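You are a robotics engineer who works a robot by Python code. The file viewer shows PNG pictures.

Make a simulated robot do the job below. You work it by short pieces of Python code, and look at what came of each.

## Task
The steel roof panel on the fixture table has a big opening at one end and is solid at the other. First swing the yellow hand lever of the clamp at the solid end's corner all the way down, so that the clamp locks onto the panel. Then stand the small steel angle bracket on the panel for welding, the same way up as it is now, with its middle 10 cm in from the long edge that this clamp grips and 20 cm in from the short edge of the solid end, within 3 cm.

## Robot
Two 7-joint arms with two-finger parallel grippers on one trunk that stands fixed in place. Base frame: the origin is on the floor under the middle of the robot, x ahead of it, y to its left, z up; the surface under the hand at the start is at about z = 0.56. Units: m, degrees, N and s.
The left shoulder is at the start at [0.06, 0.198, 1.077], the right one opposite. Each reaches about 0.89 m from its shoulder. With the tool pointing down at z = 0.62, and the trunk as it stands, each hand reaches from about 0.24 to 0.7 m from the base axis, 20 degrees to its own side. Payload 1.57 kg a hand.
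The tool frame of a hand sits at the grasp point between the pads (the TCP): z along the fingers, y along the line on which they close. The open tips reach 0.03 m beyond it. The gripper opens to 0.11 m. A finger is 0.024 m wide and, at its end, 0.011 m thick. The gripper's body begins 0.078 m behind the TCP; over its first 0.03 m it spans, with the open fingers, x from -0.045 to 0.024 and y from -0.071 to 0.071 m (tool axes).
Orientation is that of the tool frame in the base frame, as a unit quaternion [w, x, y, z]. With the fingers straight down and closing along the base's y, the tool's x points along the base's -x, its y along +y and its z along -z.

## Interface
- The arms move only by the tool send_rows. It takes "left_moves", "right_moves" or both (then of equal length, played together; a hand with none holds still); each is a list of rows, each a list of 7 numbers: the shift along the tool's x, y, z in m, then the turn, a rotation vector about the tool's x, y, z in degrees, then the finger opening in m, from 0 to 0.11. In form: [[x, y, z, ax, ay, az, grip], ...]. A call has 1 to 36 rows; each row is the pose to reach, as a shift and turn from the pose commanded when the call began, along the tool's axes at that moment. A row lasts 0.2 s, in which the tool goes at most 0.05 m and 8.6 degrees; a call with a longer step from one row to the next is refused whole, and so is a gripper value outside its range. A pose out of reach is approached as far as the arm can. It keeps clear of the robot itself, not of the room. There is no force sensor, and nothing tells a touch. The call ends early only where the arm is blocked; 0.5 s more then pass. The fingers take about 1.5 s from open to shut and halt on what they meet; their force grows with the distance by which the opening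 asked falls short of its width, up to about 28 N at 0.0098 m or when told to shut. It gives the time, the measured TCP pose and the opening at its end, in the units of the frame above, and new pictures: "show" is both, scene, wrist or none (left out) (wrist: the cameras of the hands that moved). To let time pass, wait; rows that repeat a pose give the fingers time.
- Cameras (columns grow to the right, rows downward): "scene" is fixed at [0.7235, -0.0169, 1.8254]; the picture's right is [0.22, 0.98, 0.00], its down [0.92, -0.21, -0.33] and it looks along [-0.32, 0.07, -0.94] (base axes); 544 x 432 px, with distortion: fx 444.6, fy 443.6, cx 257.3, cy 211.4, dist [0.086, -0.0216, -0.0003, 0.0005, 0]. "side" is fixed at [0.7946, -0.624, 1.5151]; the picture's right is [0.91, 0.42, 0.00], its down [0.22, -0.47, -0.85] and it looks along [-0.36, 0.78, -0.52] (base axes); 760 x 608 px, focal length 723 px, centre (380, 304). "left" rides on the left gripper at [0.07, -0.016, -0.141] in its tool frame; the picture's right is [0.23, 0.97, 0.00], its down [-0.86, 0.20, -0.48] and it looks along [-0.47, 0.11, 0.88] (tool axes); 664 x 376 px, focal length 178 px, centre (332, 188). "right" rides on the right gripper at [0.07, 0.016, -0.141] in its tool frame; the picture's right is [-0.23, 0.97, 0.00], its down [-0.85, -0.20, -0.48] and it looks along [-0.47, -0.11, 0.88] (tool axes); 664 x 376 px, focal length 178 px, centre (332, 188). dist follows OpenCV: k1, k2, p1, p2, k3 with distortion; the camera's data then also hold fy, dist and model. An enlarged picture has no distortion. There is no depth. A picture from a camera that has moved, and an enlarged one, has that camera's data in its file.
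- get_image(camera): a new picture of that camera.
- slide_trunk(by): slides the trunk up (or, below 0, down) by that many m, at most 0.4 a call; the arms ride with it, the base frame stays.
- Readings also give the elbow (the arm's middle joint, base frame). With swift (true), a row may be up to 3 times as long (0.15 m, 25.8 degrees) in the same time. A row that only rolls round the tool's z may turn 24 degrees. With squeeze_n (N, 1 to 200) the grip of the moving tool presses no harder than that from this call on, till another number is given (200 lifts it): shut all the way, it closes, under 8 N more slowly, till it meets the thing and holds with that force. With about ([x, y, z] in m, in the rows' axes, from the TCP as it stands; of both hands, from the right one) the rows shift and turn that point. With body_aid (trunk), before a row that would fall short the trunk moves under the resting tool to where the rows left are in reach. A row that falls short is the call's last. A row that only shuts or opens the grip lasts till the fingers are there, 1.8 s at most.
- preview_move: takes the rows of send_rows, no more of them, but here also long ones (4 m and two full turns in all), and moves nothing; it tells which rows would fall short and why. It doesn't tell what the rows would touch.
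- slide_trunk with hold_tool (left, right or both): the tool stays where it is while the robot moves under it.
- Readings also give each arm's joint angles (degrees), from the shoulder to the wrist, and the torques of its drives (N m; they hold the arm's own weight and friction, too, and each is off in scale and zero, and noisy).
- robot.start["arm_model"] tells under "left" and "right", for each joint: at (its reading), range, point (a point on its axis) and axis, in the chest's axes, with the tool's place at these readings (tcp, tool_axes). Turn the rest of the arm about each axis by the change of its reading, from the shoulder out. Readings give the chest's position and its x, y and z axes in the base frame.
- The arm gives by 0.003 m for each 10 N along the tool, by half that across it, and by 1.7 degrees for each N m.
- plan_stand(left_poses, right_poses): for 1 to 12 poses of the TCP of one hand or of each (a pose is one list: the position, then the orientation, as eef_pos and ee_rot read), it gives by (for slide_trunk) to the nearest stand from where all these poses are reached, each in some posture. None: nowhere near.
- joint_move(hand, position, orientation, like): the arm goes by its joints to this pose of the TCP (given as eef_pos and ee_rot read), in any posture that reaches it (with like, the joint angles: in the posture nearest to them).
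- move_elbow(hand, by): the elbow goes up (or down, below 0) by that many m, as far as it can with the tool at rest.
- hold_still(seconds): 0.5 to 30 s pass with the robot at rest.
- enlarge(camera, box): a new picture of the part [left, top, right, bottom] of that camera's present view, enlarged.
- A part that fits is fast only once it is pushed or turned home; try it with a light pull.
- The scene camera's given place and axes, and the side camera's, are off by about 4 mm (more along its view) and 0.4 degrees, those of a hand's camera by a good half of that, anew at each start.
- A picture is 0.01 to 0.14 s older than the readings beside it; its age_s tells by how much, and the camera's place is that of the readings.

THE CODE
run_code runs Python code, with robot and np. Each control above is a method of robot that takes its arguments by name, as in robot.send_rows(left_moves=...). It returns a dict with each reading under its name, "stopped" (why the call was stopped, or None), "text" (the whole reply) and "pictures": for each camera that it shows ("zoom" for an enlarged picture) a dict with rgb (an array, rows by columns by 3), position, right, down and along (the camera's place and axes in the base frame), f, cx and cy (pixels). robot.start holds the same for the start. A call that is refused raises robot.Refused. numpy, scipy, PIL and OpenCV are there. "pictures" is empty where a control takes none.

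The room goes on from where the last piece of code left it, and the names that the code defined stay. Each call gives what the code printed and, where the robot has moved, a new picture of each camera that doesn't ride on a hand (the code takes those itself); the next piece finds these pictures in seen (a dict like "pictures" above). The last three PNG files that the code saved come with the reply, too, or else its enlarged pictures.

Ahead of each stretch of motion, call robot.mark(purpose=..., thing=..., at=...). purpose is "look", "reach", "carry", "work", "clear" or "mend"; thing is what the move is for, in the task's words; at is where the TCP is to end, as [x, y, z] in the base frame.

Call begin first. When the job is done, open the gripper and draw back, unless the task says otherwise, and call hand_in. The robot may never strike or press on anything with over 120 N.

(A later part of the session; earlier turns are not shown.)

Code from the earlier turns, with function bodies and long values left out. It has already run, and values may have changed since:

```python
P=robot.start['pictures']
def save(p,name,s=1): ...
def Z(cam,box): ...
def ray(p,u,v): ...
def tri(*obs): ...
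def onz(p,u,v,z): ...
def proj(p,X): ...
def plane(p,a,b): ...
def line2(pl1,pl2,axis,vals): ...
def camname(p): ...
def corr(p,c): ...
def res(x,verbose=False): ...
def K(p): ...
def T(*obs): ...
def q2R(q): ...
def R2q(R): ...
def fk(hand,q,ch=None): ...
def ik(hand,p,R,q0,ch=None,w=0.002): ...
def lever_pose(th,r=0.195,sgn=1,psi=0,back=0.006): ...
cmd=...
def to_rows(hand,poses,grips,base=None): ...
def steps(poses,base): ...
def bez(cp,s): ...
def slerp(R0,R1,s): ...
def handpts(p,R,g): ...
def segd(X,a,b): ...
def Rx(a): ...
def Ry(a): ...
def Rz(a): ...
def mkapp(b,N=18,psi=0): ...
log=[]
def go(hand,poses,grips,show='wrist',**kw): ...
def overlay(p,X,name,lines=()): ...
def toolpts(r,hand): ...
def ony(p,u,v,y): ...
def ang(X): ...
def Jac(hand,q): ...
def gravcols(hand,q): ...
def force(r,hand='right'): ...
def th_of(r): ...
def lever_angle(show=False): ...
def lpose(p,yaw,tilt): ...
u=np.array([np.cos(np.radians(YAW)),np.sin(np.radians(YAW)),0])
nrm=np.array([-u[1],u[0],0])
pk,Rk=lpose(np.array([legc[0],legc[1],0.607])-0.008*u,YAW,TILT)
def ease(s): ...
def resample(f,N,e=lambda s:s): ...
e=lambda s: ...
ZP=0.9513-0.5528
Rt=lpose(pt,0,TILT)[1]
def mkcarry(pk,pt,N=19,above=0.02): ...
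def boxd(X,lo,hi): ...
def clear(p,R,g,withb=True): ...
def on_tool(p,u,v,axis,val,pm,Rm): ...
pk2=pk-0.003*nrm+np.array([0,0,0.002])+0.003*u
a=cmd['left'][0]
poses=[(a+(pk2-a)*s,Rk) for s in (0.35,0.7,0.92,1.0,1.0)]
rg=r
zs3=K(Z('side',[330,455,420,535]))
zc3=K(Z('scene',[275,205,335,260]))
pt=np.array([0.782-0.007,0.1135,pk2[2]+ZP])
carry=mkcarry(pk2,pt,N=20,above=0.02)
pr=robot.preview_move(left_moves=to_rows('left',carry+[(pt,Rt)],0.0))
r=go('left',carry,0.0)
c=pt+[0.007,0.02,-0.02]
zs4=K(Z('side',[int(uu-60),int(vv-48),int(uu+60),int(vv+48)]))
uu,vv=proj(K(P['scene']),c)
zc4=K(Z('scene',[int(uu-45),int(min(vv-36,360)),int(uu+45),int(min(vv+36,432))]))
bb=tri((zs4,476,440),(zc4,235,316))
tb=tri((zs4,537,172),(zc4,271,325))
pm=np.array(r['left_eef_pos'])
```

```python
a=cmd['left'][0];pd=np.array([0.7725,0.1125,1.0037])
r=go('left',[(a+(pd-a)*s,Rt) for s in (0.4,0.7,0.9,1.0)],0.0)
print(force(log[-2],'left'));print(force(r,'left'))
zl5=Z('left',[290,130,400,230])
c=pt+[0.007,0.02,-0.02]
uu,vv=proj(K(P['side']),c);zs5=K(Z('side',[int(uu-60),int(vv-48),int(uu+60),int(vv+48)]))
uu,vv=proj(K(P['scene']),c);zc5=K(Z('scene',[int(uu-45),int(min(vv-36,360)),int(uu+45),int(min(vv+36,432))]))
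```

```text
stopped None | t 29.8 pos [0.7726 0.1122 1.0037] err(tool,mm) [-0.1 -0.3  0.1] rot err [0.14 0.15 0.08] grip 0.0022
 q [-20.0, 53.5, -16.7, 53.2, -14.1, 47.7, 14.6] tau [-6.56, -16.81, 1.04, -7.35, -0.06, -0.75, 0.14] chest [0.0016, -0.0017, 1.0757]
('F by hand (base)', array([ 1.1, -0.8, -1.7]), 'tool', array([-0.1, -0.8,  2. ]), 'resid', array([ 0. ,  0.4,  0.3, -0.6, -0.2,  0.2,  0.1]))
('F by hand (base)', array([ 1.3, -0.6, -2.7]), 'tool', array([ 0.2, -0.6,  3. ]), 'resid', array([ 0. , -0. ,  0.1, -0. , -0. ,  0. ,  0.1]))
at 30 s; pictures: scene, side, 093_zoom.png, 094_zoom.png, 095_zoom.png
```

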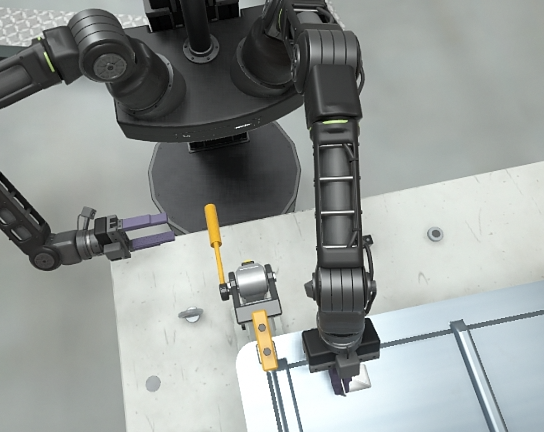

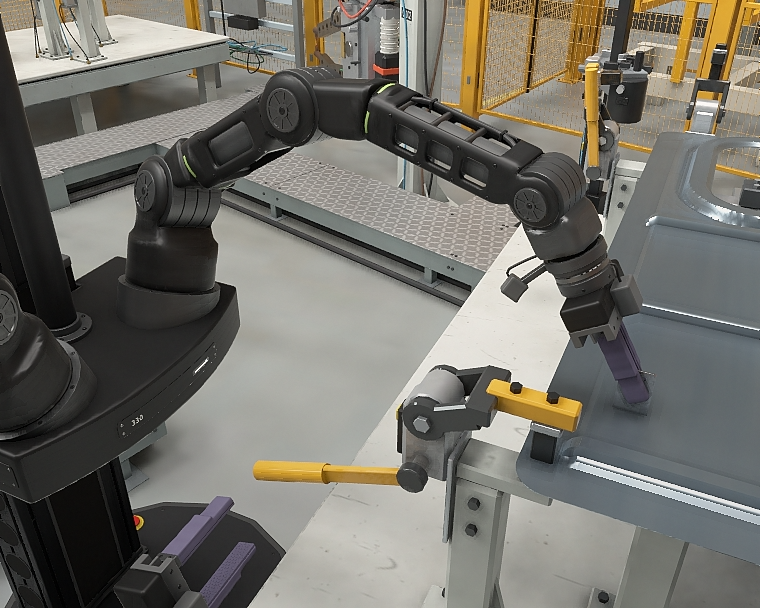

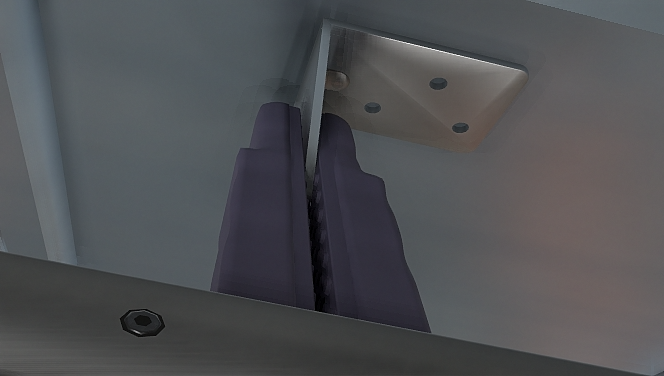

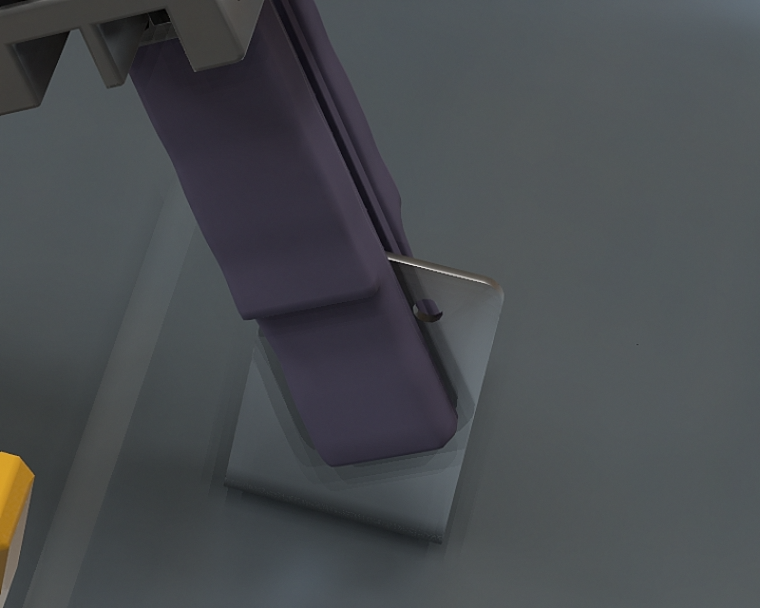

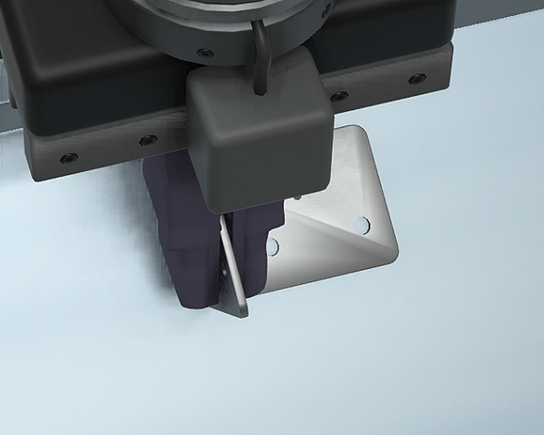

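```python
print(tri((zs5,441,542),(zc5,211,307)),tri((zs5,500,284),(zc5,245,316)))
a=cmd['left'][0];back=a-0.06*Rt[:,2]
end=np.array([0.66,0.135,1.14])
pp=resample(lambda s:bez([a,a-0.09*Rt[:,2],end],s),7,e)
ret=[(a,Rt)]+[(p,Rt) for p in pp];gret=[0.032]*3+[0.036,0.044,0.052,0.06,0.06]
print(steps(ret,cmd['left']).max(0));print(np.array(pp).round(3))
print([min(clear(p,R,g,False).values()) for (p,R),g in zip(ret,gret)])
print(robot.preview_move(left_moves=to_rows('left',ret,gret))['text'])
```

```text
(array([0.8022, 0.1138, 0.9524]), [0.0005, 0.0005]) (array([0.801 , 0.1134, 1.0129]), [0.0005, 0.0005])
[0.03125231 0.        ]
[[0.763 0.113 1.019]
 [0.748 0.114 1.041]
 [0.731 0.116 1.065]
 [0.711 0.12  1.088]
 [0.691 0.125 1.11 ]
 [0.673 0.131 1.128]
 [0.66  0.135 1.14 ]]
[0.021, 0.032, 0.051, 0.06, 0.056, 0.054, 0.062, 0.074]
every row is in reach
at 30 s; pictures: scene, side
```

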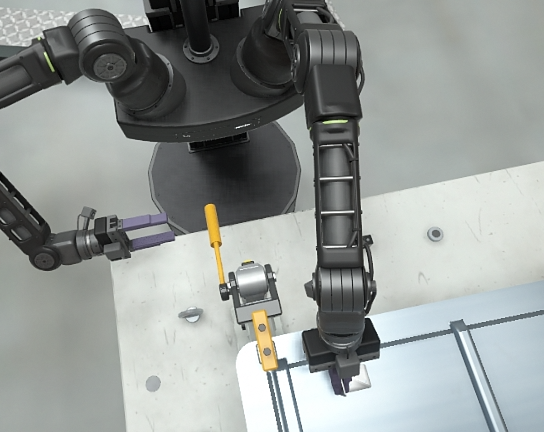

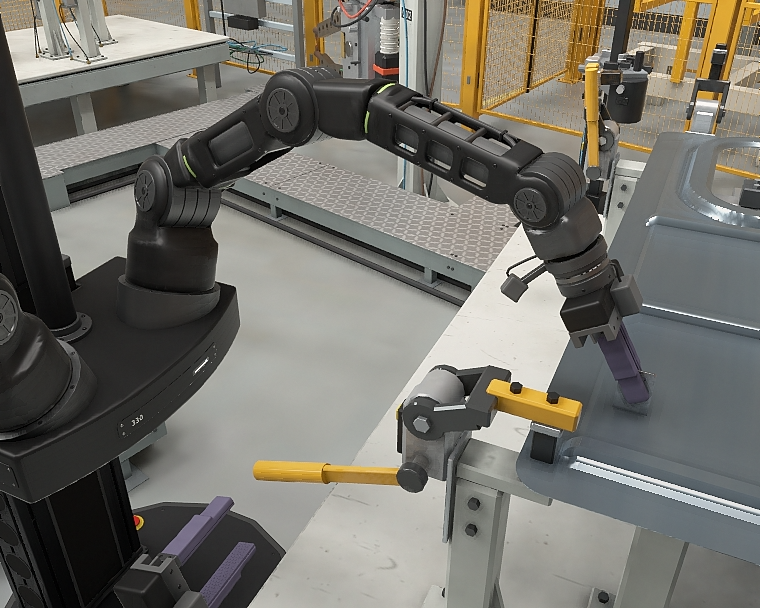

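```python
robot.mark(purpose='clear',thing='small steel angle bracket',at=[float(v) for v in end])
r=go('left',ret,gret)
uu,vv=proj(K(P['side']),c);zs6=K(Z('side',[int(uu-60),int(vv-48),int(uu+60),int(vv+48)]))
uu,vv=proj(K(P['scene']),c);zc6=K(Z('scene',[int(uu-45),int(min(vv-36,360)),int(uu+45),int(min(vv+36,432))]))
print(lever_angle())
```

```text
stopped None | t 33.1 pos [0.6583 0.1354 1.1407] err(tool,mm) [ 1.1  0.4 -1.5] rot err [ 0.06 -0.1   0.22] grip 0.0603
 q [-32.3, 25.3, -20.3, 76.8, -20.5, 54.2, 18.3] tau [-4.24, -11.16, 2.63, -7.85, -0.14, -0.61, 0.01] chest [0.0012, -0.0015, 1.0757]
(np.float64(110.20664931536952), np.float64(0.9083618020099372), np.float64(0.8634584663303055))
at 33 s; pictures: scene, side, 100_zoom.png, 101_zoom.png, 102_zoom.png
```

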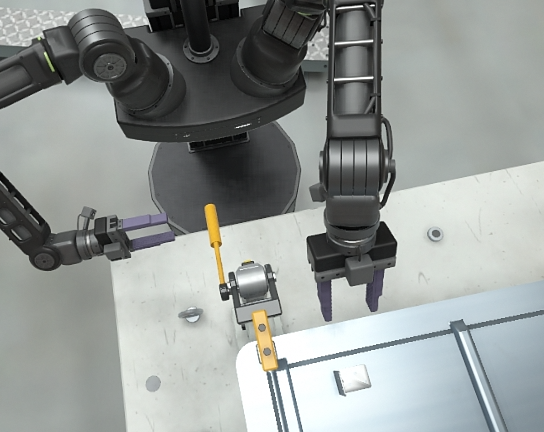

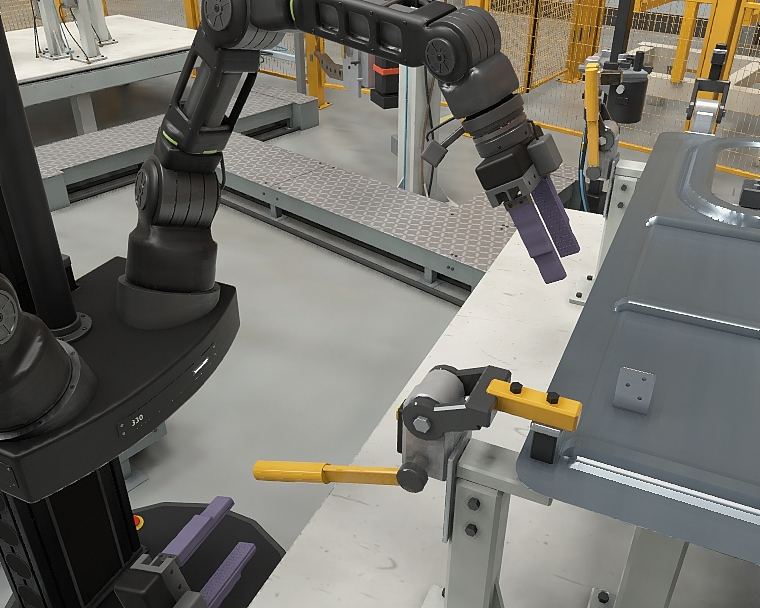

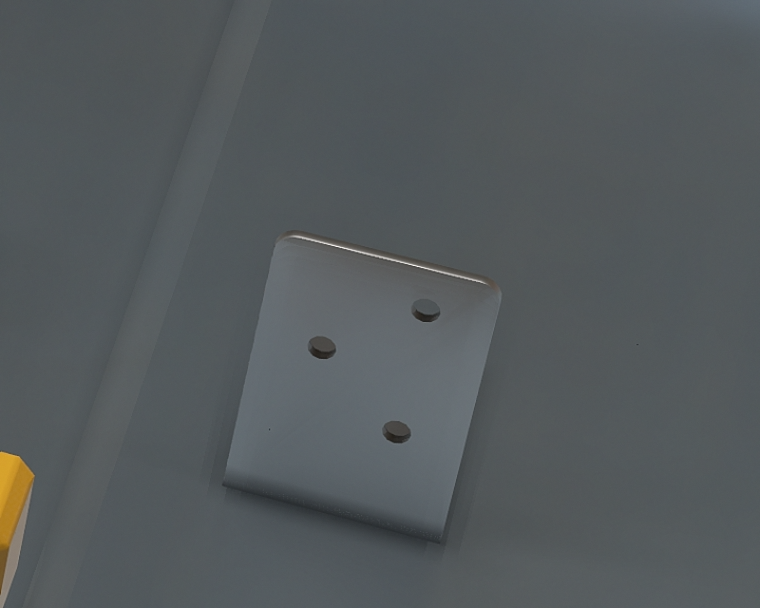

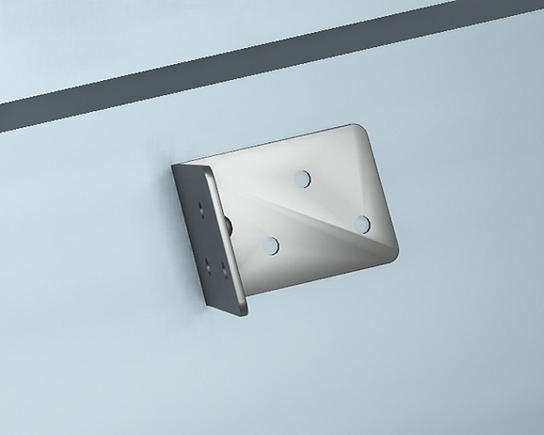

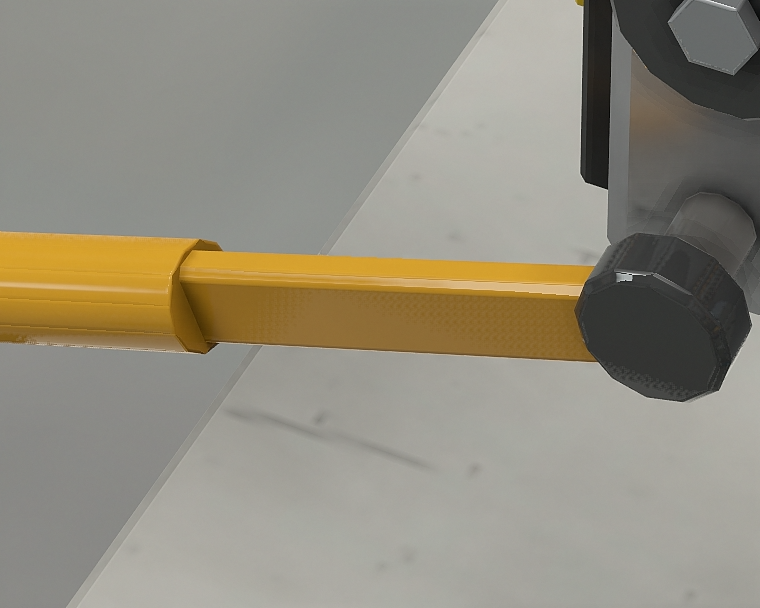

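```python
A=tri((zs6,223,485),(zc6,171,165))[0];B=tri((zs6,441,542),(zc6,206,306))[0]
C=onz(zc6,363,121,0.9545);D=onz(zc6,401,260,0.9545)
m=(A+B+C+D)/4;print(A,B,C.round(4),D.round(4),m.round(4))
print('from long edge',round(m[0]-0.6817,4),'from short edge',round(m[1]+0.0597,4))
```

```text
[0.7617 0.1127 0.9528] [0.8018 0.1123 0.9535] [0.7618 0.1725 0.9545] [0.8019 0.1723 0.9545] [0.7818 0.1424 0.9538]
from long edge 0.1001 from short edge 0.2021
at 33 s; pictures: none, as the robot has not moved
```

Request:
hand_in()

```text
Handed in.
```

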